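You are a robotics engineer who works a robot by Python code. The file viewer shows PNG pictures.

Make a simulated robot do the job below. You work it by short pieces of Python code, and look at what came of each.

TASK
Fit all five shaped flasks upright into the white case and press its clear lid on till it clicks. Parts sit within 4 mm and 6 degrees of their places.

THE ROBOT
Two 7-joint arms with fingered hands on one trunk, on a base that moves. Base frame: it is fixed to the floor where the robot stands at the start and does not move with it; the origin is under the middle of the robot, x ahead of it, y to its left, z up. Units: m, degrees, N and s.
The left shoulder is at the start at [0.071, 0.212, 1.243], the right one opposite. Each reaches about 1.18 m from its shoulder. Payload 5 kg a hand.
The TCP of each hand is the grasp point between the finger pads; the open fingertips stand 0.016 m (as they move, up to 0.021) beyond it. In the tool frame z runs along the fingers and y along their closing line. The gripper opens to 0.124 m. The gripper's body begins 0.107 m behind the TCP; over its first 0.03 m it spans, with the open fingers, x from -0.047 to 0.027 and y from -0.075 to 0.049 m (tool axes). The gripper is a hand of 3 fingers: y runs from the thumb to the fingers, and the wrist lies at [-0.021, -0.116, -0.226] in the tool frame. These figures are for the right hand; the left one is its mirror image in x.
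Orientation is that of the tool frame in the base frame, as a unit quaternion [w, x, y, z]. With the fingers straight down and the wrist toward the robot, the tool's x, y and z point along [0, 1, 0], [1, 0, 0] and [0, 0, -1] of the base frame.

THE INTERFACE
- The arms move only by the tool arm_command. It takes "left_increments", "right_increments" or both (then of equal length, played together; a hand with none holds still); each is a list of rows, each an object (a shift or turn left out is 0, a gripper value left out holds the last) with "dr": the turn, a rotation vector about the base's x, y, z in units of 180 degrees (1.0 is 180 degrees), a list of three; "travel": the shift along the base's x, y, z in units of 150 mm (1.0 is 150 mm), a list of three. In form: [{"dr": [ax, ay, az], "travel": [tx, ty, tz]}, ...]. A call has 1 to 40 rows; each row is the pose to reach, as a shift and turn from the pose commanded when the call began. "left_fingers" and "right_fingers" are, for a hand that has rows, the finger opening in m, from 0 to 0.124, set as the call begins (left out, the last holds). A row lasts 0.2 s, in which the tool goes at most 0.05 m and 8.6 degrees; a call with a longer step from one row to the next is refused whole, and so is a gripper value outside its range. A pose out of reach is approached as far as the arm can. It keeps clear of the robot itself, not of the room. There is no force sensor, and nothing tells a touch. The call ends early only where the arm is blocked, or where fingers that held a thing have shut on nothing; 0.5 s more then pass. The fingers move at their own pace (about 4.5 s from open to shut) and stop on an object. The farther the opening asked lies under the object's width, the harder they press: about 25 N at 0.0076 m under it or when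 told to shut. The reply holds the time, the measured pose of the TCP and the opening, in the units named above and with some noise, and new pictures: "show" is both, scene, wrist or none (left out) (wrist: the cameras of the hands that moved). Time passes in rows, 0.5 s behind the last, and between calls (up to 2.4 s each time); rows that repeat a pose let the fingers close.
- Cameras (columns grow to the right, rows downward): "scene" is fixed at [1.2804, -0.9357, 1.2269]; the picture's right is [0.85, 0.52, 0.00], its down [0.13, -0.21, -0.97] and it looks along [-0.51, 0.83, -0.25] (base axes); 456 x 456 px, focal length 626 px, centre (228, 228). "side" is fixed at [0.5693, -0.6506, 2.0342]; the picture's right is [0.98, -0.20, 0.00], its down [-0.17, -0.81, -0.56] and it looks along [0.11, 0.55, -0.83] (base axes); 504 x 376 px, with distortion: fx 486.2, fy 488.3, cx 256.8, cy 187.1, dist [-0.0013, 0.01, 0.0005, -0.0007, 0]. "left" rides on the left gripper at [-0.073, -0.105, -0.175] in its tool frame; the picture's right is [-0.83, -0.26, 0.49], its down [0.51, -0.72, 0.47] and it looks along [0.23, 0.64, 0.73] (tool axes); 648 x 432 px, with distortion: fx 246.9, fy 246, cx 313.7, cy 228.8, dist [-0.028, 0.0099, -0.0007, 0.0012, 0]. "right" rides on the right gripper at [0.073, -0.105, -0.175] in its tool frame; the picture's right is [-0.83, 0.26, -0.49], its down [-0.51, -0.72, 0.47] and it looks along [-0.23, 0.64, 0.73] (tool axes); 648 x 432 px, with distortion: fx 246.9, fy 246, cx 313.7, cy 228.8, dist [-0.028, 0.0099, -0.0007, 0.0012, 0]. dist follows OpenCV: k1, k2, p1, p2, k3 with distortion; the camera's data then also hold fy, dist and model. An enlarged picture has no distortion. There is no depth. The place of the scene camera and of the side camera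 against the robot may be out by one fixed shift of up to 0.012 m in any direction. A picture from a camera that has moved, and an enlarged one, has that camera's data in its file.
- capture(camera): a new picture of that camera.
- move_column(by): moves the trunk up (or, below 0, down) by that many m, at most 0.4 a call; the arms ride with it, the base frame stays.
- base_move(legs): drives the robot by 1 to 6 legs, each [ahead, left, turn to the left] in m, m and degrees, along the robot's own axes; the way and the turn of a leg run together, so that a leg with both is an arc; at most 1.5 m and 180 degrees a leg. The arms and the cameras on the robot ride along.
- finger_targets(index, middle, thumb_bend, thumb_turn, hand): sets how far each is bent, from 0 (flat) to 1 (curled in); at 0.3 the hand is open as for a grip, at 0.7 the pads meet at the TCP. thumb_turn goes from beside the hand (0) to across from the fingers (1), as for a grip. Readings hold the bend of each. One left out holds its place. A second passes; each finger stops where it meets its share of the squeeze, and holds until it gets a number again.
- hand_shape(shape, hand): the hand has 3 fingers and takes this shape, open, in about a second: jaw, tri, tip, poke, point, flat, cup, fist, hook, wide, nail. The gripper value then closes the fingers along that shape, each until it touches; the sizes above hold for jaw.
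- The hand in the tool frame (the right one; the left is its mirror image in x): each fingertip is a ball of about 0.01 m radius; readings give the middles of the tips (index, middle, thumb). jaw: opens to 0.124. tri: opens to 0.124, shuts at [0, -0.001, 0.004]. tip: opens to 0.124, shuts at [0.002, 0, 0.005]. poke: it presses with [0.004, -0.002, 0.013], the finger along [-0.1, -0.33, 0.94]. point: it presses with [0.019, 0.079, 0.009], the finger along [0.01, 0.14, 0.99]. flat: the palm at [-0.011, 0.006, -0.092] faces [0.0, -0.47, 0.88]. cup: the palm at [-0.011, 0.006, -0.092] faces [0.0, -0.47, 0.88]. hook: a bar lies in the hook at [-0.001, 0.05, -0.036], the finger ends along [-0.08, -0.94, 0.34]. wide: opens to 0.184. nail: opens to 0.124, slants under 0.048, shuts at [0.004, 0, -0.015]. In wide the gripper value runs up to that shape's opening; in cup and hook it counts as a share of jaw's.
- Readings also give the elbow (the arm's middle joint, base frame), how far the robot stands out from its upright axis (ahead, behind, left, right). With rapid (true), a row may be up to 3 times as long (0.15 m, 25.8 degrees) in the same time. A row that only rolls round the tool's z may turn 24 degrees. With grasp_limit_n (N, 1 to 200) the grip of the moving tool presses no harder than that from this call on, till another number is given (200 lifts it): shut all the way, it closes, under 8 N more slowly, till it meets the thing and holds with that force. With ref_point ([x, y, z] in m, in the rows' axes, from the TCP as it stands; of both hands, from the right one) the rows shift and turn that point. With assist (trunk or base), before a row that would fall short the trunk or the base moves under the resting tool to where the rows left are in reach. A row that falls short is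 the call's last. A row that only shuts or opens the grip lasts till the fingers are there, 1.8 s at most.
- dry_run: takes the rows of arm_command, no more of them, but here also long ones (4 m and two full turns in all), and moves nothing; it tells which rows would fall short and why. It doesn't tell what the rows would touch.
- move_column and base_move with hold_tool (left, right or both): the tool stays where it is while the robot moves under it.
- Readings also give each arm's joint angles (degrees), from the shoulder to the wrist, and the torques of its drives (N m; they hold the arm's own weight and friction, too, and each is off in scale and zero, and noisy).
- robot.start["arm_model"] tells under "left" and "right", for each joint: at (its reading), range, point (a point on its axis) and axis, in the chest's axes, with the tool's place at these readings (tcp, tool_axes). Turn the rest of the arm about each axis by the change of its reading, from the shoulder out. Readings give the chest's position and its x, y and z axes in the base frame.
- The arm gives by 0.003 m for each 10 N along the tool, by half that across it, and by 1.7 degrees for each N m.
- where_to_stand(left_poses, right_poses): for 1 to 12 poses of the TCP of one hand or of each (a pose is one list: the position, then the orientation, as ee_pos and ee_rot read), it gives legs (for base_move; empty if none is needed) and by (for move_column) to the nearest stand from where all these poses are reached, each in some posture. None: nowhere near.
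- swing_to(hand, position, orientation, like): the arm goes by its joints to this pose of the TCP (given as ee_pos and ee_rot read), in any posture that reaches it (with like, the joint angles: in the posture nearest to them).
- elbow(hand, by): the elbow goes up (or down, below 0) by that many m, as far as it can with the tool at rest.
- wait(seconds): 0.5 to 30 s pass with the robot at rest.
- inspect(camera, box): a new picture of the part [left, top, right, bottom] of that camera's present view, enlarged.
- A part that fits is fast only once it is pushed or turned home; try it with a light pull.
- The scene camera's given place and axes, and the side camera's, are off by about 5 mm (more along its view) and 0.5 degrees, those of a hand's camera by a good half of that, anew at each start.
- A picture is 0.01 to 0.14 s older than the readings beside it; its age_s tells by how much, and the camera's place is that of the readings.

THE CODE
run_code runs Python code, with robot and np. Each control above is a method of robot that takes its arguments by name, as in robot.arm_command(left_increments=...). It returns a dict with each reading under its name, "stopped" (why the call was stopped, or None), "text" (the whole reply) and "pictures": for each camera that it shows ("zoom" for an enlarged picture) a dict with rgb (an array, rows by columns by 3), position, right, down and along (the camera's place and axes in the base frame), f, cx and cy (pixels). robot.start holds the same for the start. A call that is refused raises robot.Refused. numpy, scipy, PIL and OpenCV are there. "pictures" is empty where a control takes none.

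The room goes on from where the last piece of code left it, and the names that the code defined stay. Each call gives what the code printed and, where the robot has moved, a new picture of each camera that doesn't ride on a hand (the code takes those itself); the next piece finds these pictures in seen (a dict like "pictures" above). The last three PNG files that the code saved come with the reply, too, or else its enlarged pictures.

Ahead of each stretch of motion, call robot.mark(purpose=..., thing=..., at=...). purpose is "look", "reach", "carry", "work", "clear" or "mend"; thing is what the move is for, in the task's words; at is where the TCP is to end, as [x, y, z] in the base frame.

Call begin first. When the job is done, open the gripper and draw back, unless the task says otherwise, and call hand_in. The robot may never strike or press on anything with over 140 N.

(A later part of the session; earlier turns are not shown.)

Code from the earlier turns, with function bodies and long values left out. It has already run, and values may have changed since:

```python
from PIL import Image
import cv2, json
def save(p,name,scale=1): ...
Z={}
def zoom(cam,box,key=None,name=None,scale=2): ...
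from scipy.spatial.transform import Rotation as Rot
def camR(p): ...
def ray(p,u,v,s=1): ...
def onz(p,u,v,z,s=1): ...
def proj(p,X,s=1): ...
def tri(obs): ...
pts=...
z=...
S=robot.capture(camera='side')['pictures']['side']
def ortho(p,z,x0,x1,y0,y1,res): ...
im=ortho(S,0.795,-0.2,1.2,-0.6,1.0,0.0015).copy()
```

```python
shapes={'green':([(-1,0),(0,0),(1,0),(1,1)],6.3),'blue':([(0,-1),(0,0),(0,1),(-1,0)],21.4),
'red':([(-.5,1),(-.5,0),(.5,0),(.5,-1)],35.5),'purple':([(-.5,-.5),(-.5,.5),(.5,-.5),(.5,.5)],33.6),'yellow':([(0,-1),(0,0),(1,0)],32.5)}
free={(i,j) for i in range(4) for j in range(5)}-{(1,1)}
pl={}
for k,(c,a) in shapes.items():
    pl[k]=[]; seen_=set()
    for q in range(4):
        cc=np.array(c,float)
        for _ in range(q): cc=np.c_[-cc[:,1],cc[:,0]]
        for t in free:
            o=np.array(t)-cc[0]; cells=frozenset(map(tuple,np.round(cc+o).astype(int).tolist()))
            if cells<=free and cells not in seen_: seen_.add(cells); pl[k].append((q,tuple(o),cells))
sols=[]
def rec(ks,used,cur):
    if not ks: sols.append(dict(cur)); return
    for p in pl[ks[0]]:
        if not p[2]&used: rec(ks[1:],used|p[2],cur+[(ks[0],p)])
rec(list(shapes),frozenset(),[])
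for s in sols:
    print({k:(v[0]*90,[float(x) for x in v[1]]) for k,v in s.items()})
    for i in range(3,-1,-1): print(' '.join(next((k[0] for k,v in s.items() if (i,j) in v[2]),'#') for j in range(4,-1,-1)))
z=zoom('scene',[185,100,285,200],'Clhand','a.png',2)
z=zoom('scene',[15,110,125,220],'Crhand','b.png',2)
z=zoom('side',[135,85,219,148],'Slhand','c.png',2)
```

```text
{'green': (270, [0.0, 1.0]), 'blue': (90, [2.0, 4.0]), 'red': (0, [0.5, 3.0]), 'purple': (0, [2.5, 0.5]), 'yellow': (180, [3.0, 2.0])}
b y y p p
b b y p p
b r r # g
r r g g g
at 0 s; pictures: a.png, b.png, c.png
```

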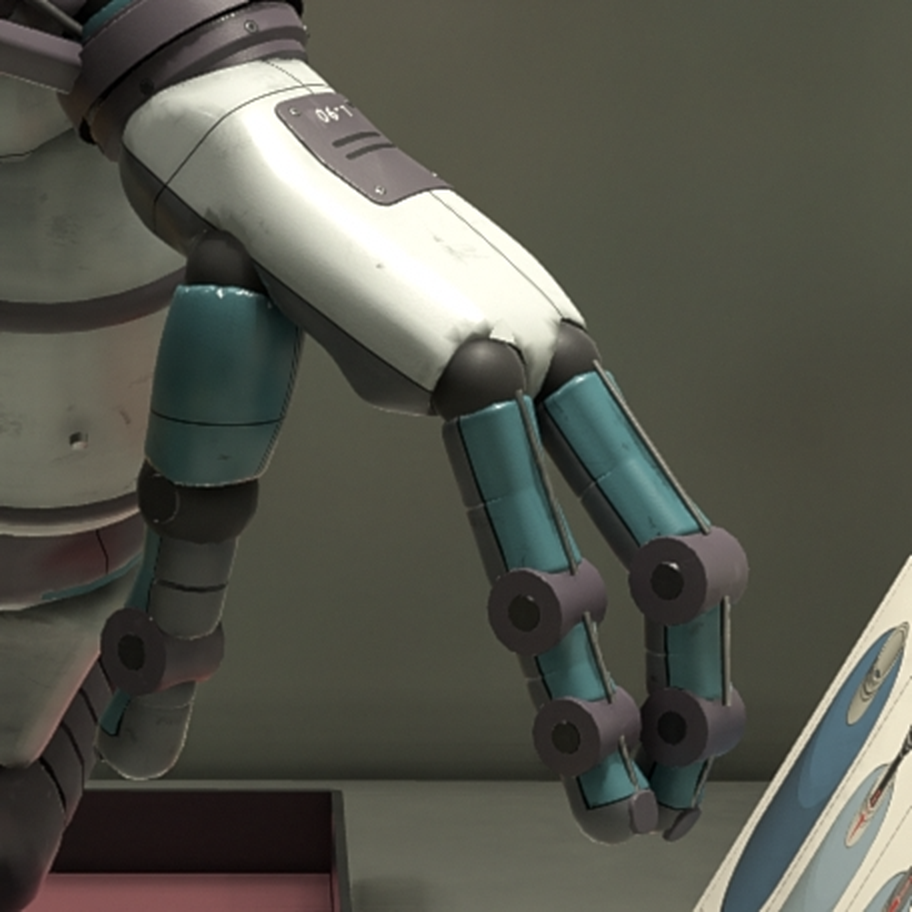

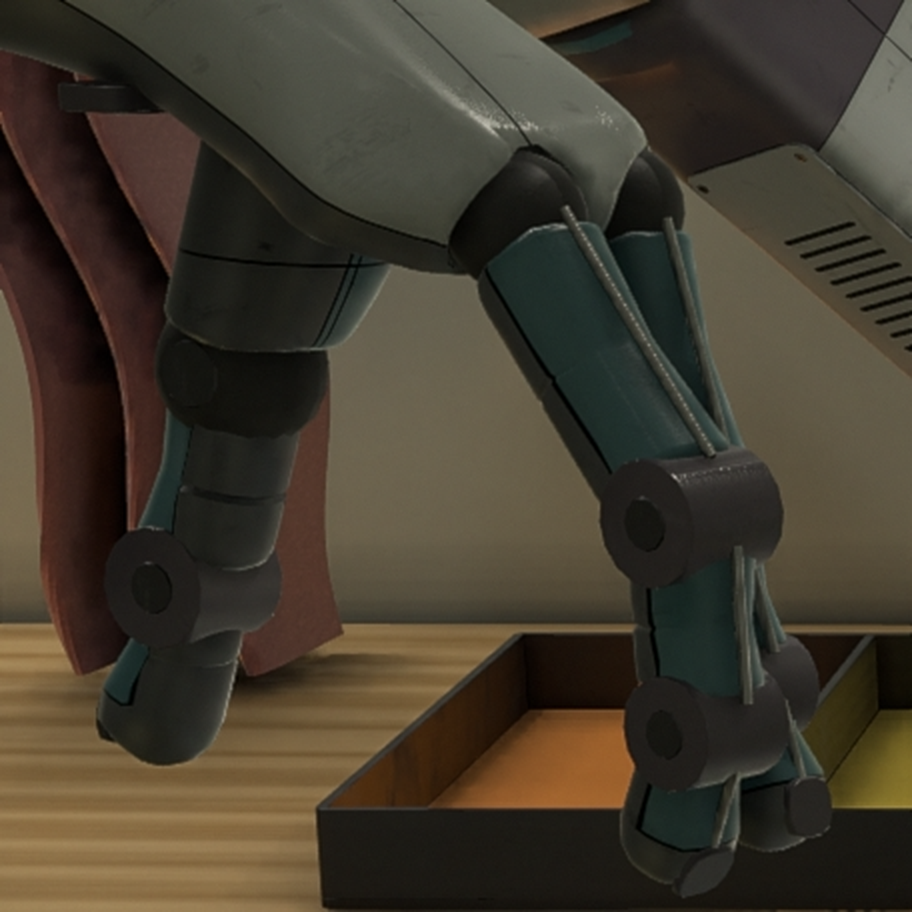

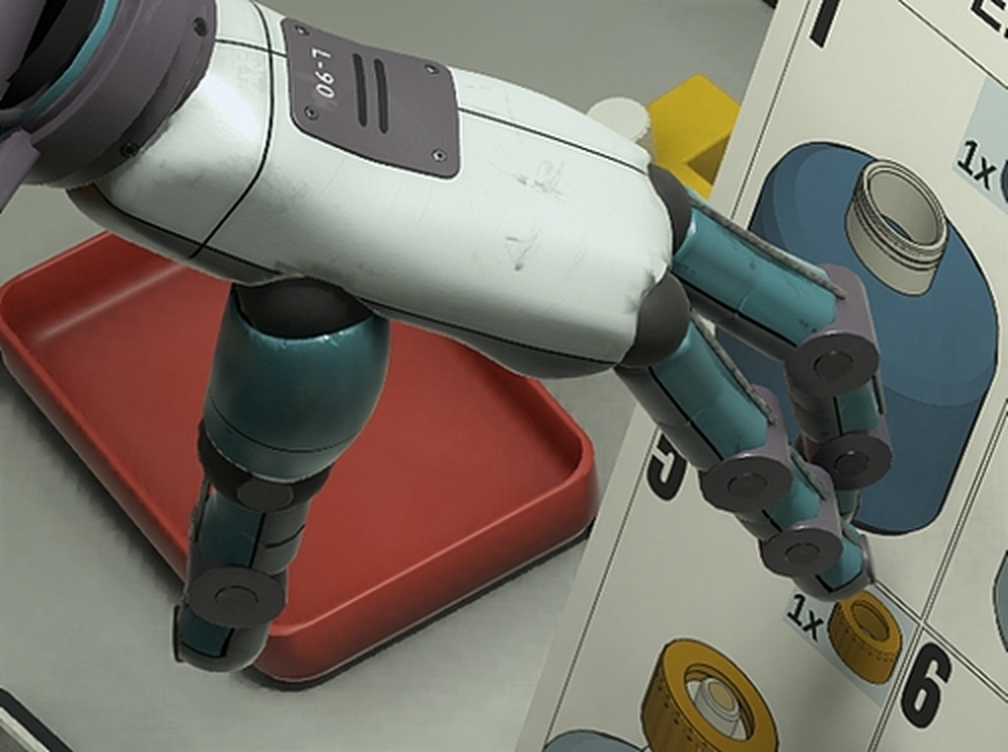

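```python
C=robot.start['pictures']['scene']; S=robot.start['pictures']['side']
A0=np.radians(32.5); nn=np.array([np.cos(A0),np.sin(A0),0]); tt=np.array([-np.sin(A0),np.cos(A0),0])
def nt(X): return np.array([X@nn,X@tt,X[2]])
for name,a,b in [('poster TR',(311,153),(322,169)),('poster TL',(205,69),(298,141)),('poster BR',(268,240),(234,311)),('mister top',(318,211),(291,237)),('peg brown',(314,279),(214,292)),('peg white',(299,266),(214,286)),('table corner far',(398,240),(427,385)),('table corner near',(279,373),(71,387))]:
    X,e=tri([(S,*a,1),(C,*b,1)]); print(name,X,nt(X),e)
for name,a in [('poster BL',(177,158)),('poster foot',(315,205)),('tray',(139,108)),('tray',(162,140)),('tray',(185,126)),('black tray corner',(62,52)),('black tray',(105,110)),('black tray',(0,182))]:
    X=onz(S,*a,0.8); print(name,X,nt(X))
def Rtool(psi):
    a=np.radians(psi); y=np.array([np.cos(a),np.sin(a),0]); z=np.array([0,0,-1.]); return np.array([np.cross(y,z),y,z]).T
def quat(Rm):
    q=Rot.from_matrix(Rm).as_quat(); return [float(q[3]),*map(float,q[:3])]
def Rq(q): return Rot.from_quat([q[1],q[2],q[3],q[0]]).as_matrix()
print(Rtool(0),Rq(robot.start['right_ee_rot']))
p0=np.array(robot.start['right_ee_pos'])
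rows=[{'travel':list((np.array(p)-p0)/0.15),'dr':[0,0,a/180]} for p,a in [((0.6,-0.125,0.95),60),((0.6,-0.125,0.862),90),((0.6,-0.125,0.95),90),((0.35,0.27,0.95),27),((0.35,0.27,0.865),27)]]
r=robot.dry_run(right_increments=rows); print(r)
```

```text
poster TR [0.8579 0.0654 1.0603] [ 0.7587 -0.4058  1.0603] [0.0006, 0.0006]
poster TL [0.6407 0.4238 1.0612] [0.7681 0.0131 1.0612] [0.0014, 0.0014]
poster BR [ 0.7326 -0.0208  0.8014] [ 0.6066 -0.4112  0.8014] [0.0001, 0.0001]
mister top [ 0.8554 -0.0481  0.9638] [ 0.6956 -0.5001  0.9638] [0.0005, 0.0005]
peg brown [ 0.8071 -0.2039  0.9088] [ 0.5711 -0.6057  0.9088] [0.0005, 0.0005]
peg white [ 0.7801 -0.1599  0.9004] [ 0.572  -0.554   0.9004] [0.0007, 0.0007]
table corner far [ 1.099  -0.0919  0.7897] [ 0.8775 -0.668   0.7897] [0.0016, 0.0016]
table corner near [ 0.6818 -0.3781  0.7992] [ 0.3718 -0.6852  0.7992] [0.0012, 0.0012]
poster BL [0.5119 0.3247 0.8   ] [ 0.6062 -0.0012  0.8   ]
poster foot [0.8956 0.0657 0.8   ] [ 0.7906 -0.4258  0.8   ]
tray [0.4086 0.5658 0.8   ] [0.6486 0.2576 0.8   ]
tray [0.4722 0.4083 0.8   ] [0.6177 0.0906 0.8   ]
tray [0.5533 0.4528 0.8   ] [0.71   0.0846 0.8   ]
black tray corner [0.1455 0.9104 0.8   ] [0.6118 0.6896 0.8   ]
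black tray [0.294  0.5801 0.8   ] [0.5596 0.3313 0.8   ]
black tray [-0.0318  0.3433  0.8   ] [0.1577 0.3066 0.8   ]
[[-0.  1.  0.]
 [ 1.  0.  0.]
 [ 0.  0. -1.]] [[ 0.0014  1.     -0.    ]
 [ 1.     -0.0014 -0.0028]
 [-0.0028  0.     -1.    ]]
{'stopped': None, 'text': 'right hand would fall short: row 1, 2, 3, 4 (row 1: joint 7 at its end (1 is at the shoulder); short by 0.005 m and 2.0 degrees; another posture of the arm reaches the last pose; with assist the robot looks for a place from which the rows are in reach)\nright fingertips at the last pose, as now bent (base frame): [[0.409, 0.309, 0.861], [0.422, 0.287, 0.86], [0.286, 0.236, 0.863]]', 'right hand would fall short': 'row 1, 2, 3, 4 (row 1: joint 7 at its end (1 is at the shoulder); short by 0.005 m and 2.0 degrees; another posture of the arm reaches the last pose; with assist the robot looks for a place from which the rows are in reach)', 'right fingertips at the last pose, as now bent (base frame)': [[0.409, 0.309, 0.861], [0.422, 0.287, 0.86], [0.286, 0.236, 0.863]], 'pictures': {}}
at 0 s; pictures: scene, side
```

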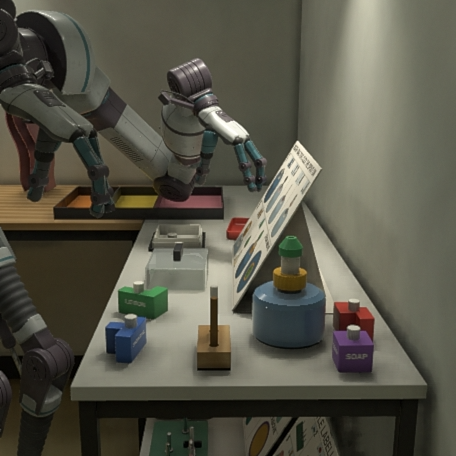

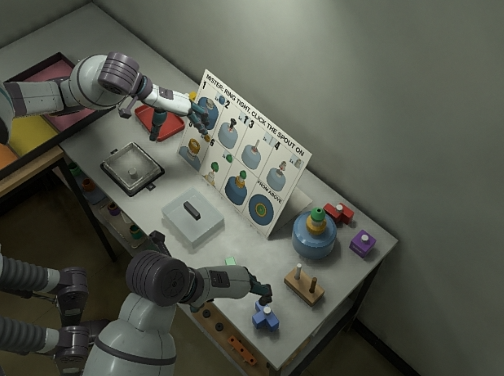

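```python
AM=robot.start['arm_model']
CH0=(np.array(robot.start['chest position']),np.array(robot.start['chest axes']).T)
def rotm(ax,a):
    x,y,z=ax; K=np.array([[0,-z,y],[z,0,-x],[-y,x,0]]); return np.eye(3)+np.sin(a)*K+(1-np.cos(a))*K@K
MD={h:dict(at=np.array(AM[h]['at']),rng=np.array(AM[h]['range']),pt=np.array(AM[h]['point']),ax=np.array([np.array(a)/np.linalg.norm(a) for a in AM[h]['axis']]),tcp=np.array(AM[h]['tcp']),T=np.array(AM[h]['tool_axes']).T) for h in AM}
def fk(h,q,CH=None,jac=False):
    CH=CH or CH0; m=MD[h]; Rm=CH[1].copy(); t=CH[0].copy(); P=[];A=[]
    for i in range(7):
        P.append(Rm@m['pt'][i]+t); A.append(Rm@m['ax'][i])
        Ri=rotm(m['ax'][i],np.radians(q[i]-m['at'][i]))
        t=t+Rm@(m['pt'][i]-Ri@m['pt'][i]); Rm=Rm@Ri
    p=Rm@m['tcp']+t; T=Rm@m['T']; P=np.array(P);A=np.array(A)
    if jac: return p,T,P,np.r_[np.cross(A,p-P).T,A.T]
    return p,T,P
for h in MD:
    p,T,P=fk(h,MD[h]['at']); print(h,p,T,P,sep='\n')
def ik(h,p,T,q0,CH=None,it=60,marg=2):
    m=MD[h]; q=np.array(q0,float); lo=m['rng'][:,0]+marg; hi=m['rng'][:,1]-marg
    q=np.clip(q,lo,hi)
    for _ in range(it):
        pp,TT,P,J=fk(h,q,CH,True)
        e=np.r_[p-pp,0.3*cv2.Rodrigues(T@TT.T)[0].ravel()]
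        if np.linalg.norm(e)<3e-4: return q,True,P
        J=J.copy(); J[3:]*=0.3
        for _2 in range(2):
            dq=J.T@np.linalg.solve(J@J.T+1e-4*np.eye(6),e)
            bad=((q>=hi)&(dq>0))|((q<=lo)&(dq<0))
            if not bad.any(): break
            J[:,bad]=0
        dq=np.degrees(dq); mx=np.abs(dq).max()
        if mx>20: dq*=20/mx
        q=np.clip(q+dq,lo,hi)
    return q,False,P
import time
rng=np.random.default_rng(0)
def allik(h,p,psi,n=25,CH=None):
    out=[]
    for _ in range(n):
        m=MD[h]; q0=rng.uniform(m['rng'][:,0],m['rng'][:,1])
        q,ok,P=ik(h,np.array(p),Rtool(psi),q0,CH,it=40)
        if ok: out.append((q,P))
    return out
def margin(h,q): m=MD[h]; return np.minimum(q-m['rng'][:,0],m['rng'][:,1]-q).min()
t0=time.time()
for h,name,p in [('right','case',(0.37,0.31,0.865)),('left','case',(0.37,0.31,0.865)),('left','yellow',(0.58,0.523,0.862))]:
    print(h,name)
    for psi in range(-180,180,20):
        o=allik(h,p,psi)
        s=''
        for sg in (-1,1):
            oo=[x for x in o if np.sign(x[0][5])==sg and (x[1][3][2]>0.93 or h=='right')]
            if oo:
                b=max(oo,key=lambda x:margin(h,x[0])); s+=' | %d %s el %s'%(len(oo),np.round(b[0]).astype(int),np.round(b[1][3],2))
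            else: s+=' | none'
        print(psi,s)
print(time.time()-t0)
```

```text
left
[0.5396 0.264  0.977 ]
[[-0.0002  1.     -0.0002]
 [ 1.      0.0002 -0.0001]
 [-0.0001 -0.0002 -1.    ]]
[[0.0708 0.1275 1.2444]
 [0.0708 0.2113 1.2444]
 [0.0985 0.3106 1.1445]
 [0.1983 0.5391 0.918 ]
 [0.2924 0.4664 1.0025]
 [0.4239 0.2853 1.2026]
 [0.457  0.2853 1.1586]]
right
[ 0.5894 -0.2739  1.0382]
[[ 0.0001  1.      0.0001]
 [ 1.     -0.0001  0.    ]
 [-0.      0.0001 -1.    ]]
[[ 0.0708 -0.1284  1.2444]
 [ 0.0708 -0.2121  1.2444]
 [ 0.1132 -0.3383  1.1908]
 [ 0.2463 -0.625   1.0743]
 [ 0.3406 -0.5306  1.1328]
 [ 0.4736 -0.2952  1.2637]
 [ 0.5067 -0.2952  1.2197]]
right case
-180  | 4 [  84   -9  -79   90   94 -101  -80] el [ 0.47 -0.1   1.  ] | 1 [ 132  -18 -122   90  -27   57   72] el [ 0.51 -0.03  1.34]
-160  | none | 5 [ 97 -13 -91  86 -73  99  82] el [ 0.5  -0.07  1.08]
-140  | 1 [ 119  -21 -111   84  127  -88 -123] el [ 0.51 -0.01  1.25] | 3 [ 98 -17 -93  84 -75 108  66] el [ 0.49 -0.04  1.1 ]
-120  | 5 [ 101  -20  -97   84  103 -113 -130] el [ 0.49 -0.01  1.12] | 5 [103 -20 -98  84 -75 111  50] el [ 0.49 -0.01  1.13]
-100  | none | none
-80  | none | none
-60  | none | none
-40  | none | none
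-20  | 2 [ 109  -19 -106  109   60 -112  148] el [ 0.51 -0.02  1.18] | 1 [ 110  -19 -106  109 -120  111  -31] el [ 0.51 -0.02  1.18]
0  | 8 [  30  -20  -67  115  -42 -112   44] el [ 0.11 -0.02  0.81] | 1 [ 119  -18 -111  115 -123   97  -43] el [ 0.52 -0.03  1.25]
20  | 8 [  92   -6  -98  120   29 -106   98] el [ 0.5  -0.13  1.04] | 3 [  88   -6  -95  120 -154  108  -86] el [ 0.48 -0.13  1.02]
40  | 7 [ 108   -4 -106  122   37  -83   94] el [ 0.54 -0.14  1.16] | 6 [ 119   -8 -112  122 -139   75  -76] el [ 0.54 -0.11  1.25]
60  | 9 [ 103    2 -102  122   38  -71   69] el [ 0.53 -0.19  1.12] | 2 [ 100    2 -100  122 -143   73 -114] el [ 0.53 -0.2   1.1 ]
80  | 2 [ 96   6 -94 120  47 -64  38] el [ 0.52 -0.23  1.07] | 4 [ 113    3 -107  120 -132   50 -127] el [ 0.55 -0.2   1.2 ]
100  | 6 [ 71   3 -72 115  53 -81  -5] el [ 0.41 -0.2   0.91] | 3 [  61   -1  -65  115 -133   89  167] el [ 0.35 -0.17  0.86]
120  | 8 [ 72   1 -70 109  66 -84 -27] el [ 0.42 -0.18  0.91] | 6 [  73    1  -71  109 -113   83  154] el [ 0.42 -0.19  0.92]
140  | 5 [ 83   0 -79 103  84 -80 -44] el [ 0.47 -0.18  0.99] | 5 [101   1 -95 102 -81  60 135] el [ 0.53 -0.19  1.11]
160  | 1 [ 76  -6 -71  96  84 -99 -64] el [ 0.43 -0.12  0.94] | 5 [ 92  -3 -86  96 -81  80 116] el [ 0.5  -0.15  1.05]
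left case
-180  | 4 [ -30  125   26  131  117  -70 -130] el [0.33 0.59 1.37] | 5 [ 96  71 -89 131 -76  98  61] el [0.25 0.65 1.18]
-160  | 6 [ 110   75 -105  130  111  -85 -110] el [0.23 0.66 1.22] | 5 [ 44  64 -28 130 -79 110  77] el [0.17 0.63 1.04]
-140  | 7 [ 86  81 -79 130 111 -80 -97] el [0.17 0.68 1.19] | 9 [-19 119  12 130 -51  54  67] el [0.26 0.63 1.38]
-120  | 7 [ 79  86 -74 131 112 -68 -85] el [0.13 0.69 1.21] | 15 [ 107   86 -103  131  -67   66   94] el [0.14 0.69 1.23]
-100  | 7 [ 94  92 -91 134 110 -55 -72] el [0.09 0.69 1.23] | 9 [  5 105 -10 134 -58  41  98] el [0.15 0.67 1.34]
-80  | 7 [ 71  97 -72 138 104 -40 -54] el [0.06 0.69 1.27] | 10 [ 81  97 -82 138 -77  42 126] el [0.06 0.69 1.26]
-60  | none | none
-40  | none | none
-20  | none | none
0  | none | none
20  | none | none
40  | none | none
60  | none | none
80  | none | none
100  | none | none
120  | 7 [ 115   61 -115  142   83 -109 -156] el [0.33 0.62 1.22] | 5 [ 113   62 -112  142  -98  110   24] el [0.33 0.62 1.21]
140  | 3 [ 115   63 -113  137   93 -104 -143] el [0.32 0.62 1.22] | 6 [-48 123  47 137 -84  93  36] el [0.35 0.6  1.3 ]
160  | 4 [ 102   67  -97  133   99 -104 -131] el [0.28 0.64 1.18] | 5 [ 125   64 -123  133  -78   94   47] el [0.31 0.63 1.26]
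left yellow
-180  | 8 [ 131   62 -130   89  111  -98 -160] el [0.32 0.62 1.28] | 8 [-30 138   9  89 -44  77   6] el [0.39 0.53 1.41]
-160  | 9 [ 115   67 -106   85  113 -101 -143] el [0.29 0.64 1.23] | 7 [-41 120  37  86 -54  89  30] el [0.32 0.61 1.31]
-140  | 4 [ -42  117   38   84  133  -85 -137] el [0.3  0.63 1.3 ] | 7 [ 125   68 -120   84  -55   91   48] el [0.28 0.64 1.25]
-120  | 4 [ 126   72 -121   85  130  -83 -118] el [0.25 0.66 1.25] | 4 [130   3 128  85  59  90 -13] el [0.54 0.26 1.34]
-100  | 6 [ 115   78 -108   88  129  -75 -101] el [0.2  0.67 1.23] | 9 [101  78 -90  88 -55  77  81] el [0.2  0.67 1.21]
-80  | 9 [105  83 -95  93 126 -64 -85] el [0.16 0.68 1.22] | 6 [-49  98  54  93 -49  61  93] el [0.17 0.68 1.25]
-60  | 9 [ 25  77  -5  99 108 -63 -59] el [0.1  0.68 1.14] | 10 [ 56  87 -45  99 -61  53 116] el [0.12 0.69 1.21]
-40  | 11 [ 114   91 -107  106  108  -39  -39] el [0.09 0.69 1.23] | 8 [ 16  96 -15 106 -64  33 137] el [0.11 0.69 1.28]
-20  | 11 [106  93 -99 112  83 -34   0] el [0.08 0.69 1.24] | 6 [  0 120 -19 112   3   2 100] el [0.21 0.63 1.43]
0  | 7 [  4 115 -17 118  35 -18  81] el [0.18 0.65 1.41] | 8 [ -18   82   29  118 -123   46 -146] el [0.06 0.69 1.19]
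20  | 6 [ 72  92 -68 121  42 -52  70] el [0.09 0.69 1.24] | 6 [133 -10 127 121 138  60  67] el [0.53 0.16 1.36]
40  | 9 [ 119   88 -114  123   39  -68   91] el [0.12 0.69 1.23] | 3 [ -13   97   15  123 -141   64  -84] el [0.14 0.68 1.27]
60  | 8 [ 76  82 -67 122  40 -86 105] el [0.15 0.68 1.19] | 6 [  78   83  -70  122 -140   86  -74] el [0.15 0.68 1.19]
80  | 9 [ 113   78 -106  118   49  -94  126] el [0.21 0.67 1.22] | 2 [138 -18 136 118 122  12 138] el [0.51 0.09 1.39]
100  | 3 [ 133   70 -129  113   64  -96  146] el [0.26 0.65 1.27] | 3 [ 125   71 -120  113 -118   99  -35] el [0.25 0.66 1.25]
120  | 2 [-24 144   3 107 101 -63 162] el [0.4  0.49 1.46] | 7 [-30 126  24 107 -93  84 -16] el [0.33 0.59 1.37]
140  | 4 [ 129  -20  126  101 -143  -50   93] el [0.53 0.08 1.32] | 11 [-35 125  29 101 -83  89  -6] el [0.34 0.59 1.35]
160  | 4 [  80  -17   60   94  -93 -108   86] el [0.45 0.1  0.98] | 8 [-36 126  29  94 -70  89   5] el [0.35 0.59 1.35]
8.871430397033691
at 0 s; pictures: none, as the robot has not moved
```

```python
for i in range(4):
    r=robot.capture(camera='right'); p=r['pictures']['right']; print(p['position'],p['along'],p['right'])
print(r.keys(), r['text'])
z=zoom('left',[425,165,640,345],'Llid','a.png',1.5)
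z=zoom('left',[345,350,485,432],'Lcase','b.png',1.5)
z=zoom('side',[152,182,240,252],'Slid','c.png',2)
```

```text
[ 0.4864 -0.1998  1.2114] [ 0.6416 -0.231  -0.7315] [ 0.2615 -0.8306  0.4917]
[ 0.4864 -0.1998  1.2114] [ 0.6416 -0.231  -0.7315] [ 0.2615 -0.8306  0.4917]
[ 0.4864 -0.1998  1.2114] [ 0.6416 -0.231  -0.7315] [ 0.2615 -0.8306  0.4917]
[ 0.4864 -0.1998  1.2114] [ 0.6416 -0.231  -0.7315] [ 0.2615 -0.8306  0.4917]
dict_keys(['stopped', 'text', 'taken', 'pictures']) taken
at 0 s; pictures: a.png, b.png, c.png
```

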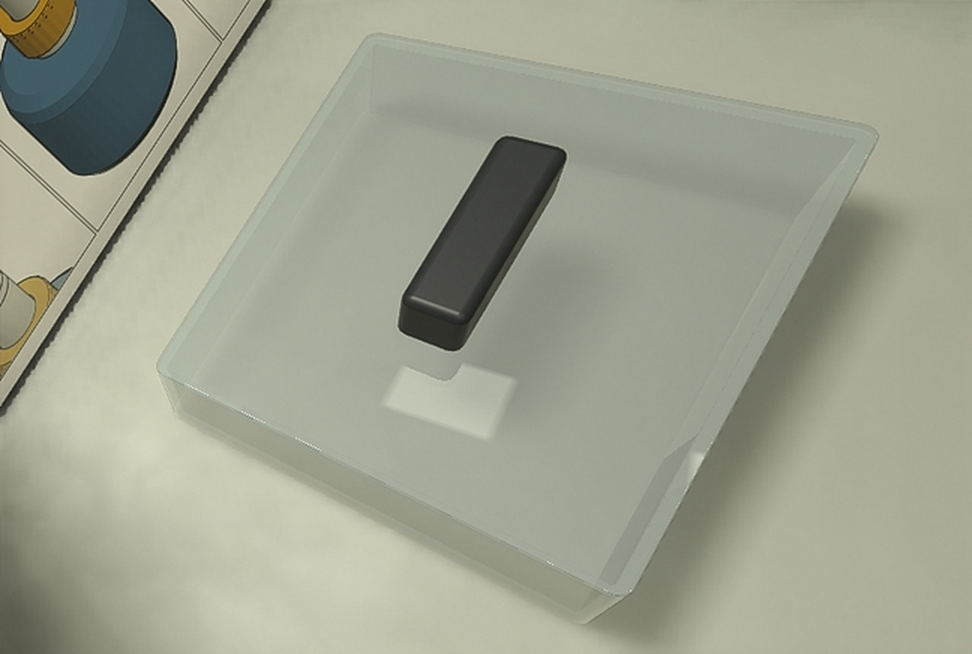

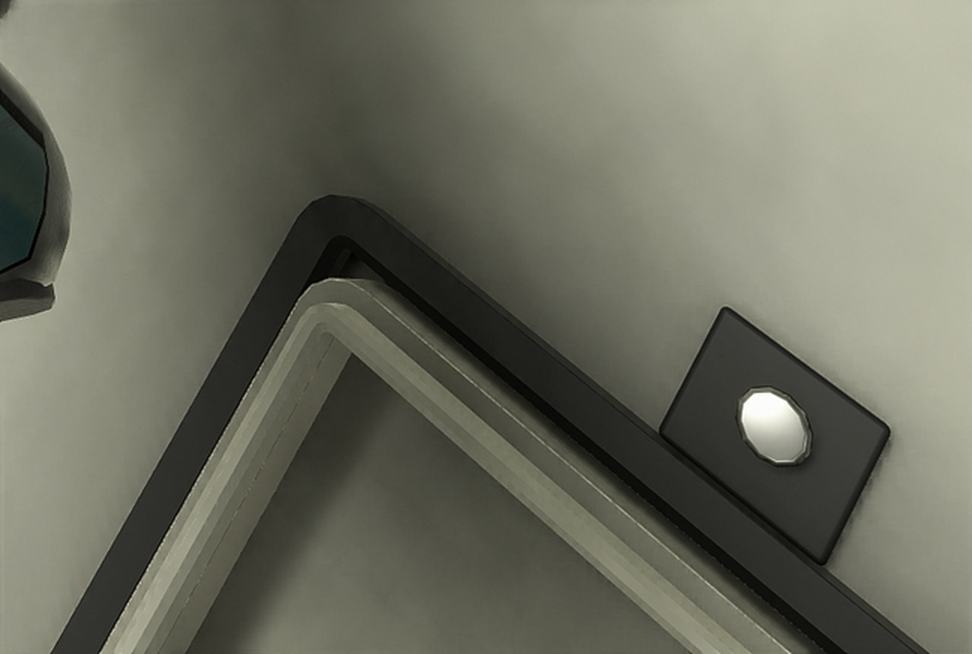

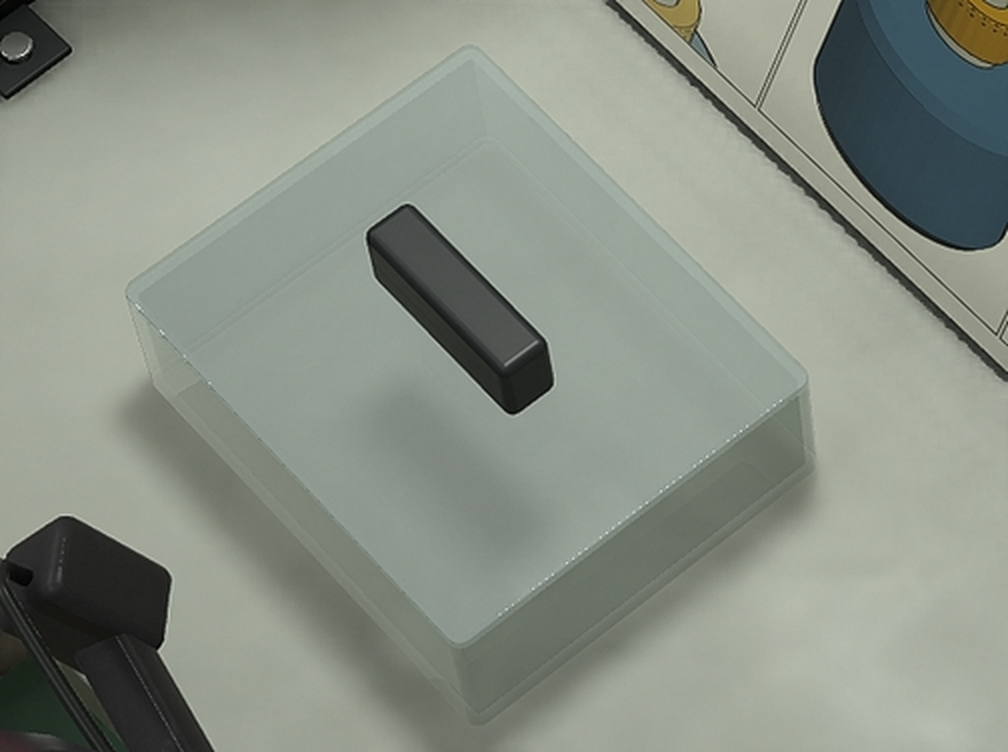

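```python
z=zoom('left',[370,365,430,410],'Lcase2','a.png',1.7); print(z['f'])
z=zoom('scene',[146,218,182,254],'Ccase2','b.png',2); print(z['f'])
z=zoom('scene',[175,218,211,254],'Ccase3','c.png',2); print(z['f'])
```

```text
2299.6
7934.7
7934.7
at 0 s; pictures: a.png, b.png, c.png
```

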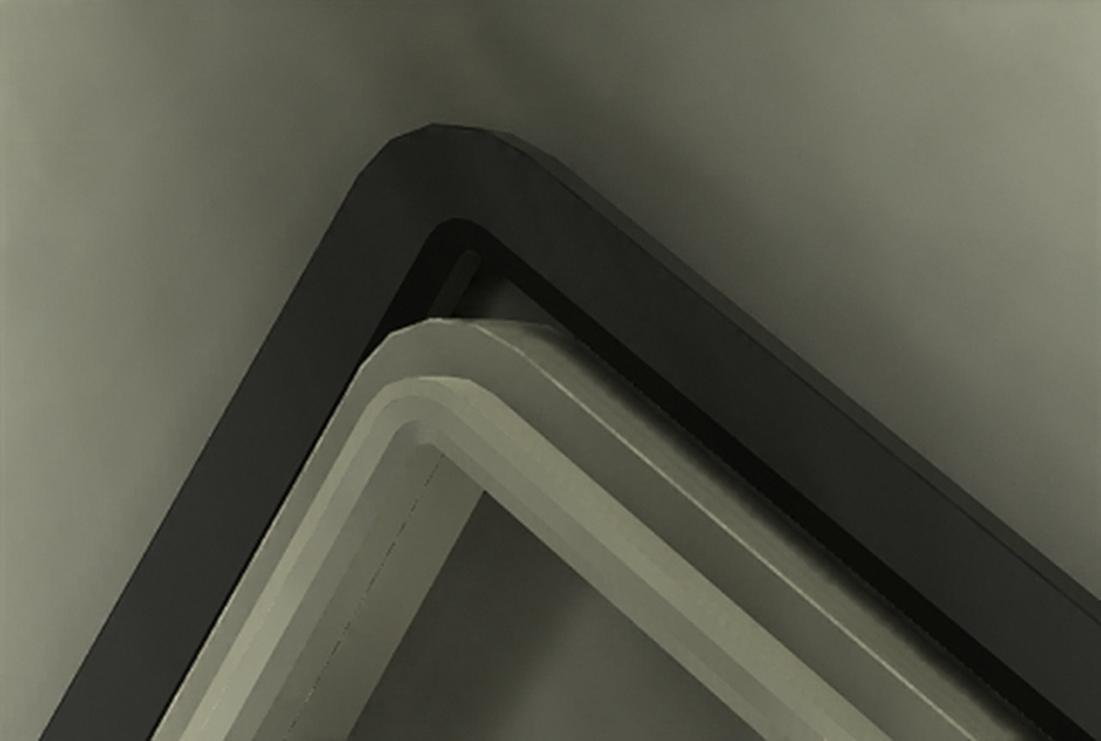

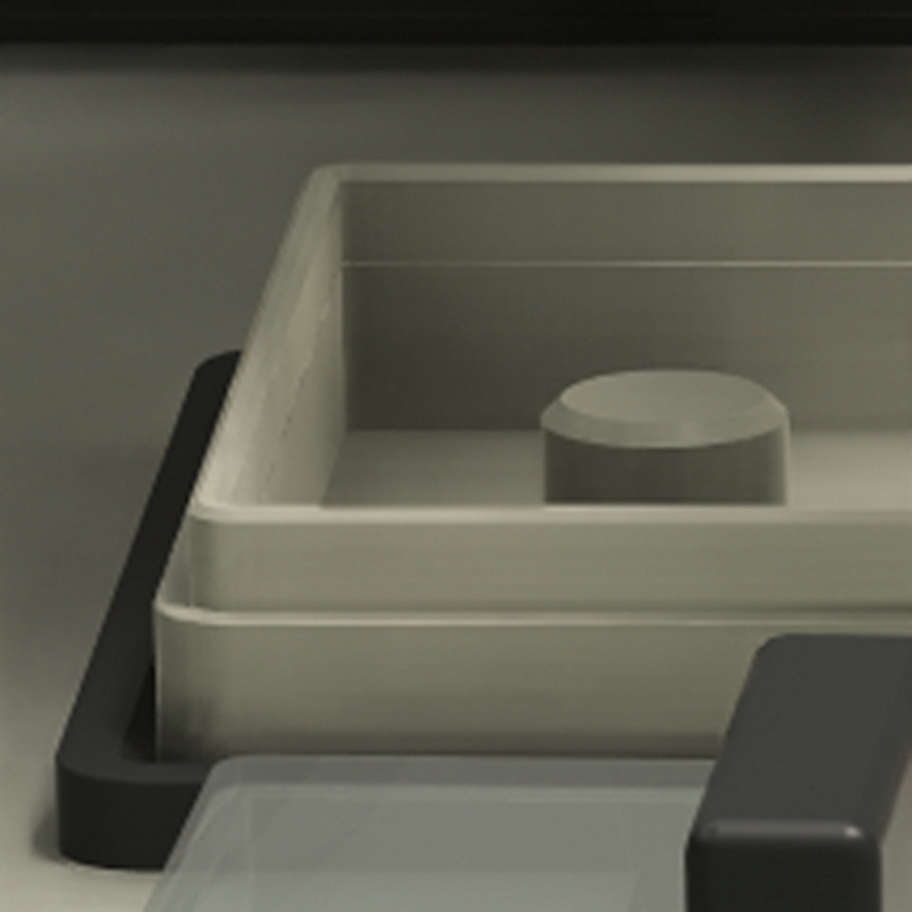

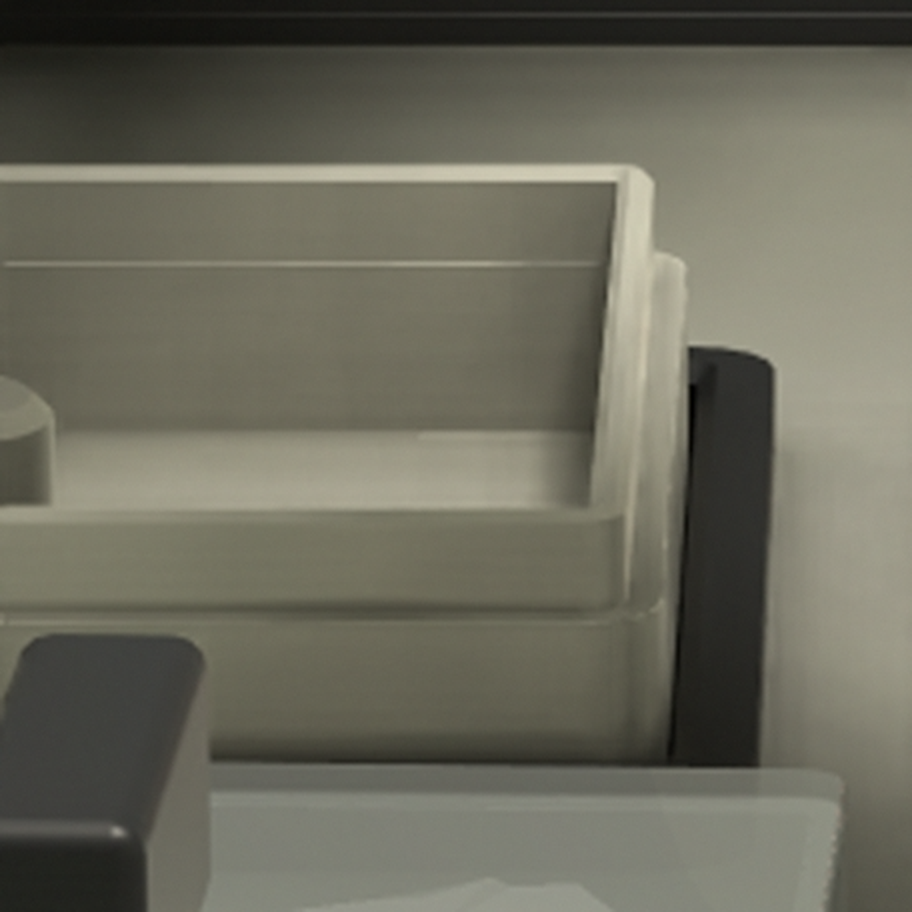

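```python
src=r'''
from scipy.ndimage import map_coordinates, gaussian_filter1d
PITCH=0.026
OUT={'green':[(-1.5,-.5),(1.5,-.5),(1.5,1.5),(.5,1.5),(.5,.5),(-1.5,.5)],
'blue':[(-.5,-1.5),(.5,-1.5),(.5,1.5),(-.5,1.5),(-.5,.5),(-1.5,.5),(-1.5,-.5),(-.5,-.5)],
'red':[(0,-1.5),(1,-1.5),(1,.5),(0,.5),(0,1.5),(-1,1.5),(-1,-.5),(0,-.5)],
'purple':[(-1,-1),(1,-1),(1,1),(-1,1)],
'yellow':[(-.5,-1.5),(.5,-1.5),(.5,-.5),(1.5,-.5),(1.5,.5),(-.5,.5)]}
BOX={'green':[(-1.5,-.5,1.5,.5),(.5,-.5,1.5,1.5)],'blue':[(-.5,-1.5,.5,1.5),(-1.5,-.5,.5,.5)],
'red':[(0,-1.5,1,.5),(-1,-.5,0,1.5),(-1,-.5,1,.5)],'purple':[(-1,-1,1,1)],'yellow':[(-.5,-1.5,.5,.5),(-.5,-.5,1.5,.5)]}
HUE={'green':132,'blue':220,'red':4,'purple':278,'yellow':49}
UP=np.array([0,0,1.])
def prism(poly,g,z0,z1,r,tag,rv=None):
    rv=r if rv is None else rv
    V=np.c_[np.array(poly,float),np.zeros(len(poly))]; D=np.roll(V,-1,0)-V; D/=np.linalg.norm(D,axis=1)[:,None]
    N=np.c_[D[:,1],-D[:,0],D[:,2]]; Np=np.roll(N,1,0); W=V-(g+r)*(N+Np); Wn=np.roll(W,-1,0); Wv=V-(g+rv)*(N+Np); E=[]
    for i in range(len(V)):
        E.append((W[i]+UP*(z1-r),Wn[i]+UP*(z1-r),N[i],UP,r,tag+'top'))
        E.append((W[i]+UP*(z0+r),Wn[i]+UP*(z0+r),N[i],-UP,r,tag+'bot'))
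        if Np[i][0]*N[i][1]-Np[i][1]*N[i][0]>0: E.append((Wv[i]+UP*(z0+r),Wv[i]+UP*(z1-r),N[i],Np[i],rv,tag+'ver'))
    return E
def rect(a,b): return [(-a,-b),(a,-b),(a,b),(-a,b)]
SN=np.array([[0,-1,0],[1,0,0],[0,1,0],[-1,0,0.]])
def ring(a,b,z,f1,f2,tag,trim=0.005):
    E=[]
    for n in SN:
        d=np.array([-n[1],n[0],0]); c=n*np.array([a,b,0])+UP*z; l=(a if n[1] else b)-trim
        E.append((c-d*l,c+d*l,n*f1[0]+UP*f1[1],n*f2[0]+UP*f2[1],0,tag))
    return E
def circ(c,R_,tag,n=16):
    E=[]
    for k in range(n):
        a=2*np.pi*k/n; nv=np.array([np.cos(a),np.sin(a),0]); d=np.array([-nv[1],nv[0],0])*0.0006
        E.append((c+nv*R_-d,c+nv*R_+d,nv,UP,0,tag))
    return E
def edges(kind,P):
    if kind in OUT:
        g,H,r,cr,ch,pit=P['fl']
        E=prism(np.array(OUT[kind])*pit,g,0,H,r,'f')
        E+=circ(UP*(H+ch),cr,'cap')
        B=[((b[0]*pit+g,b[1]*pit+g,0),(b[2]*pit-g,b[3]*pit-g,H)) for b in BOX[kind]]+[((-cr*.93,-cr*.93,H),(cr*.93,cr*.93,H+ch))]
    elif kind=='case':
        a,b,H,hf,hs,w,ws,c=P['cs']; s=0.7071
        E=ring(a,b,H-c,(-1,0),(-s,s),'cin',0.003)+ring(a+w,b+w,H-c,(1,0),(s,s),'cout')+ring(a+w-c,b+w-c,H,(0,1),(s,s),'ctop')+ring(a+ws,b+ws,hs,(1,0),(0,1),'csh',0.008)+ring(a,b,hf,(-1,0),(0,1),'cfl',0.003)
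        B=[]
        for ww,hh in((w,H),(ws,hs)):
            B+=[((-a-ww,-b-ww,0),(-a,b+ww,hh)),((a,-b-ww,0),(a+ww,b+ww,hh)),((-a-ww,-b-ww,0),(a+ww,-b,hh)),((-a-ww,b,0),(a+ww,b+ww,hh))]
        B+=[((-.025,-.038,0),(-.001,-.014,H))]
    elif kind=='frame':
        a,b,H=P['fr']
        E=ring(a,b,H,(1,0),(0,1),'ktop',0.011)+ring(a,b,0,(1,0),(0,-1),'kbot',0.011)
        B=[((-a,-b,0),(-a+.006,b,H)),((a-.006,-b,0),(a,b,H)),((-a,-b,0),(a,-b+.006,H)),((-a,b-.006,0),(a,b,H)),((-.015,b,-0.01),(.015,b+.02,.004)),((-.015,-b-.02,-0.01),(.015,-b,.004))]
    elif kind=='lid':
        a,b,H,ha,hb,hh,hr,rv=P['ld']
        E=ring(a,b,H,(1,0),(0,1),'ltop',0.006)+ring(a,b,0,(1,0),(0,-1),'lbot',0.006)+prism(rect(ha,hb),0,H,H+hh,hr,'h')
        E+=[e for e in prism(rect(a,b),0,0,H,0.001,'l',rv) if e[5]=='lver']
        E=[e for e in E if e[5]!='hbot']
        B=[((-a,-b,0),(a,b,H)),((-ha,-hb,H),(ha,hb,H+hh))]
    return E,B
SHP={'case':'cs','frame':'fr','lid':'ld'}
_ec={}
def earr(kind,P):
    key=(kind,P[SHP.get(kind,'fl')].tobytes())
    if key not in _ec:
        if len(_ec)>3000: _ec.clear()
        E,B=edges(kind,P); _ec[key]=(np.array([e[0] for e in E]),np.array([e[1] for e in E]),np.array([e[4] for e in E]),E,B)
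    return _ec[key]
def rv2m(v): return cv2.Rodrigues(np.radians(np.array(v,float)))[0]
def opose(key,P):
    v=P[key]
    if len(v)==3: return rv2m([0,0,v[2]]),np.array([v[0],v[1],P['z0'][0]+(P['cs'][3] if '@in' in key else 0)])
    return rv2m([v[4],v[5],0])@rv2m([0,0,v[2]]),np.array([v[0],v[1],v[3]])
def cpose(im,P):
    R0,p0=im['R'],im['p']; m=P['m_'+im['cam']]
    Rc=R0@rv2m(m[3:]); pc=p0+R0@m[:3]
    if im['shot']:
        s=P[im['shot']]; dR=rv2m(s[3:]); Rc=dR@Rc; pc=im['tcp']+dR@(pc-im['tcp'])+s[:3]
    else: pc=pc+P['shift']
    return Rc,pc
def cproj(im,Rc,pc,X):
    c=(np.atleast_2d(X)-pc)@Rc; return np.c_[c[:,0]/c[:,2]*im['f']+im['cx']-.5,c[:,1]/c[:,2]*im['f']+im['cy']-.5]
def mkim(z,cam,objs,shot=None,tcp=None,pose=None):
    R0,p0=pose if pose else (camR(z),np.array(z['position'],float))
    return dict(rgb=np.asarray(z['rgb']).astype('uint8'),R=R0,p=p0,f=z['f'],cx=z['cx'],cy=z['cy'],cam=cam,shot=shot,tcp=tcp,objs=list(objs),obs={},occ=[])
def epts(kind,P,ei,s,sg,off,cl):
    A,Bq,r,_,_=earr(kind,P); d=Bq[ei]-A[ei]; X=A[ei]+d*s[:,None]
    m=np.cross(d,X-cl); m/=np.linalg.norm(m,axis=1)[:,None]
    return X+r[ei][:,None]*(m*sg[:,None]+off)
def hit(X,c,B,shr):
    d=c-X; L=np.linalg.norm(d,axis=1); d=d/L[:,None]; d=np.where(np.abs(d)<1e-9,1e-9,d); out=np.zeros(len(X),bool)
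    for lo,hi in B:
        t1=(np.array(lo)+shr-X)/d; t2=(np.array(hi)-shr-X)/d
        tn=np.minimum(t1,t2).max(1); tf=np.maximum(t1,t2).min(1); out|=(tf>np.maximum(tn,0))
    return out
def iscol(c,kind):
    h=cv2.cvtColor((np.array(c,'float32')/255).reshape(1,1,3),cv2.COLOR_RGB2HSV)[0,0]
    return abs((h[0]-HUE[kind]+180)%360-180)<24 and h[1]>(0.5 if kind=='yellow' else 0.22)
SIG={'ftop':1,'fver':1,'fbot':2.5,'cap':2,'cin':1.2,'cout':1.5,'ctop':1.5,'csh':1.5,'cfl':1.5,'ktop':1,'kbot':2.5,'ltop':1.3,'lbot':2,'lver':1.5,'htop':1,'hver':1}
def measure(im,P,srch=0.002,step=0.004,only=None):
    Rc,pc=cpose(im,P); img=im['rgb'].astype('float32'); Hh,Ww=img.shape[:2]
    for key in (only or im['objs']):
        if key not in im['objs']: continue
        kind=key.split('@')[0]; Ro,to=opose(key,P); cl=Ro.T@(pc-to); _,_,_,E,B=earr(kind,P); L=[]
        for i,(a,b,n1,n2,r,tag) in enumerate(E):
            ln=np.linalg.norm(b-a); n=max(1,int((ln-0.002)/step))
            for s in ([.5] if n==1 else np.linspace(.0025/ln,1-.0025/ln,n)):
                X=a+(b-a)*s; v=cl-X; v/=np.linalg.norm(v); f1,f2=n1@v,n2@v
                if f1<=0 and f2<=0: continue
                m=np.cross(b-a,X-cl); m/=np.linalg.norm(m); sg=np.sign(m@(n1+n2))
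                if f1>0 and f2>0:
                    if tag in('cap','cin','cfl'): L.append((i,s,0,m*sg,(b-a)/ln,tag))
                elif tag!='cfl': L.append((i,s,sg,m*sg,(b-a)/ln,tag))
        im['obs'].pop(key,None)
        if not L: continue
        ei=np.array([l[0] for l in L]); s=np.array([l[1] for l in L]); sg=np.array([l[2] for l in L],float)
        Xl=epts(kind,P,ei,s,sg,0,cl); Xw=Xl@Ro.T+to; M=np.array([l[3] for l in L])
        vis=~hit(Xl+M*0.0012*np.abs(sg)[:,None],cl,B,0.0003)
        for k2 in im['objs']+im['occ']:
            if k2!=key and not k2.startswith('lid'):
                R2,t2=opose(k2,P); vis&=~hit((Xw-t2)@R2,R2.T@(pc-t2),earr(k2.split('@')[0],P)[4],-0.0004)
            elif k2!=key and not im.get('thru'):
                R2,t2=opose(k2,P); vis&=~hit((Xw-t2)@R2,R2.T@(pc-t2),earr('lid',P)[4],-0.0004)
        uv=cproj(im,Rc,pc,Xw); T=cproj(im,Rc,pc,Xw+1e-4*np.array([l[4] for l in L])@Ro.T)-uv; tl=np.linalg.norm(T,axis=1); T/=tl[:,None]
        Nn=np.c_[T[:,1],-T[:,0]]; Mo=cproj(im,Rc,pc,Xw+1e-4*M@Ro.T)-uv; Nn*=np.sign((Nn*Mo).sum(1))[:,None]
        ppm=np.abs((Nn*Mo).sum(1))/1e-4; O=[]
        for j in np.where(vis)[0]:
            tag=L[j][5]; k=max(2.0,srch*ppm[j]); pad=max(3,int(0.0008*ppm[j])); K=int(k)+pad+1
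            if not(4<uv[j,0]<Ww-5 and 4<uv[j,1]<Hh-5): continue
            ts=np.arange(-K,K+.1,.5); hw=tl[j]*(12 if tag=='cap' else 16); al=np.linspace(-hw,hw,9)
            G=uv[j]+ts[:,None,None]*Nn[j]+al[None,:,None]*T[j]
            prof=cv2.remap(img,G[...,0].astype('float32'),G[...,1].astype('float32'),cv2.INTER_LINEAR,borderMode=cv2.BORDER_REPLICATE).mean(1)
            g3=gaussian_filter1d(prof,1.6,axis=0,order=1)*2; gl=g3.mean(1)
            g=np.sqrt(gl**2+(3 if tag[0]=='f' else 1)*((g3-gl[:,None])**2).sum(1))
            best=None
            for q in range(1,len(ts)-1):
                if abs(ts[q])>k or g[q]<g[q-1] or g[q]<g[q+1] or g[q]<(3 if tag[0] in'fkh' else 1.5): continue
                ci=prof[max(0,q-2*pad)]; co=prof[min(len(ts)-1,q+2*pad)]
                if tag[0]=='f' and not iscol(ci,kind): continue
                if tag[0] in'kh' and not(co.mean()>ci.mean()+12): continue
                if tag=='cap' and not(ci.mean()>co.mean()+8 and ci.min()>0.7*ci.max()): continue
                sc=g[q]*(1-0.4*(ts[q]/k)**2)
                if best is None or sc>best[0]: best=(sc,q)
            if best is None: continue
            q=best[1]; dq=0.5*(g[q-1]-g[q+1])/(g[q-1]-2*g[q]+g[q+1]-1e-9); t=ts[q]+dq*.5
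            O.append((ei[j],s[j],sg[j],*(uv[j]+t*Nn[j]),*Nn[j],SIG[tag]*np.hypot(0.45,0.00012*ppm[j]),ppm[j]))
        if O: im['obs'][key]=np.array(O)
def resid(im,key,P):
    O=im['obs'][key]; Rc,pc=cpose(im,P); Ro,to=opose(key,P)
    X=epts(key.split('@')[0],P,O[:,0].astype(int),O[:,1],O[:,2],0,Ro.T@(pc-to))@Ro.T+to
    return ((cproj(im,Rc,pc,X)-O[:,3:5])*O[:,5:7]).sum(1)/O[:,7]
def solve(ims,P,free,it=6,c=1.5,extra=()):
    free=[k for k in dict.fromkeys(free) if k in P]; ix={}; n=0
    for k in free: ix[k]=n; n+=len(P[k])
    for _ in range(it):
        A=np.zeros((n,n)); b=np.zeros(n); blocks=[]
        for im in ims:
            for key in im['obs']:
                deps=[key,'z0','cs','m_'+im['cam'],im['shot'] or 'shift',SHP.get(key.split('@')[0],'fl')]
                if '@in' not in key and not key.startswith('case'): deps.remove('cs')
                blocks.append((lambda P,im=im,key=key:resid(im,key,P),deps,True))
        blocks+=[(f,d,False) for f,d in extra]
        for f,deps,rob in blocks:
            deps=[k for k in dict.fromkeys(deps) if k in ix]
            if not deps: continue
            r0=f(P); J=[]; I=[]
            for k in deps:
                for i in range(len(P[k])):
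                    o=P[k][i]; P[k][i]=o+1e-6; J.append((f(P)-r0)/1e-6); P[k][i]=o; I.append(ix[k]+i)
            J=np.array(J).T; w=0.3/(1+(r0/c)**2) if rob else np.ones(len(r0))
            A[np.ix_(I,I)]+=J.T@(J*w[:,None]); b[I]+=J.T@(w*r0)
        for k in free:
            mu,sd=PR.get(k,(P[k],np.array([.05,.05,20,.05,5,5][:len(P[k])])))
            sl=slice(ix[k],ix[k]+len(P[k])); A[sl,sl]+=np.diag(1/np.array(sd)**2); b[sl]+=(P[k]-mu)/np.array(sd)**2
        dx=-np.linalg.solve(A,b)
        for k in free: P[k]=P[k]+dx[ix[k]:ix[k]+len(P[k])]
    sd=np.sqrt(np.diag(np.linalg.inv(A))); return {k:sd[ix[k]:ix[k]+len(P[k])] for k in free}
def fit(ims,P,free,srchs=(0.004,0.002,0.001),only=None,extra=(),it=4):
    for s in srchs:
        for im in ims: measure(im,P,s,only=only)
        sd=solve(ims,P,free,it=it,c=max(1.2,s/0.0007),extra=extra)
    return sd
def report(ims,P):
    for im in ims: print(im['cam'],im['shot'],{k:(len(o),round(float(np.median(np.abs(resid(im,k,P)*o[:,7]/o[:,8])))*1000,2)) for k,o in im['obs'].items()})
def overlay(im,P,name=None,s=2,gain=1.0,lines=()):
    o=cv2.resize(np.clip(im['rgb']*float(gain),0,255).astype('uint8'),None,fx=s,fy=s,interpolation=cv2.INTER_CUBIC); Rc,pc=cpose(im,P)
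    f=lambda u:tuple(int(round(((x+.5)*s-.5)*16)) for x in u)
    for key,O in im['obs'].items():
        r=resid(im,key,P)*O[:,7]
        for q,e in zip(O,r):
            pm=q[3:5]+q[5:7]*e; T=np.array([q[6],-q[5]])*3
            cv2.line(o,f(pm-T),f(pm+T),(0,255,255),1,cv2.LINE_AA,4); cv2.circle(o,f(q[3:5]),20,(255,0,255),-1,cv2.LINE_AA,4)
    for Ln in lines:
        uv=cproj(im,Rc,pc,Ln)
        for a,b in zip(uv[:-1],uv[1:]): cv2.line(o,f(a),f(b),(255,128,0),1,cv2.LINE_AA,4)
    if name: Image.fromarray(o).save(name)
    return o
def sheet(L,name,cols=2):
    h=max(a.shape[0] for a in L); w=max(a.shape[1] for a in L); rows=(len(L)+cols-1)//cols
    o=np.zeros((rows*h,cols*w,3),'uint8')
    for i,a in enumerate(L): o[i//cols*h:i//cols*h+a.shape[0],i%cols*w:i%cols*w+a.shape[1]]=a
    Image.fromarray(o).save(name)
'''
exec(src)
print('lid top',[tri([(Z['Slid'],*a,2),(Z['Ccase'],*b,2)])[0] for a,b in [((458,650),(83,606)),((812,378),(763,613)),((470,41),(803,381)),((122,293),(188,374))]])
print('handle',[tri([(Z['Slid'],*a,2),(Z['Ccase'],*b,2)])[0] for a,b in [((503,373),(400,406)),((547,340),(488,407)),((408,202),(516,321)),((364,233),(433,320))]])
print('lid bot',tri([(Z['Slid'],478,728,2),(Z['Ccase'],88,857,2)]))
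for p in [(488,706),(893,412),(530,78),(122,348)]: print(onz(Z['Scase'],*p,0.807,2))
```

```text
lid top [array([ 0.52  , -0.0082,  0.8441]), array([0.6213, 0.0532, 0.843 ]), array([0.5477, 0.1778, 0.8433]), array([0.4467, 0.1149, 0.845 ])]
handle [array([0.5424, 0.0556, 0.8682]), array([0.5552, 0.0639, 0.8676]), array([0.5255, 0.1136, 0.8673]), array([0.5128, 0.1057, 0.8678])]
lid bot (array([ 0.5197, -0.0077,  0.7979]), [0.0018, 0.0018])
[0.3595 0.2051 0.807 ]
[0.4715 0.2777 0.807 ]
[0.3838 0.4136 0.807 ]
[0.2697 0.3414 0.807 ]
at 0 s; pictures: none, as the robot has not moved
```

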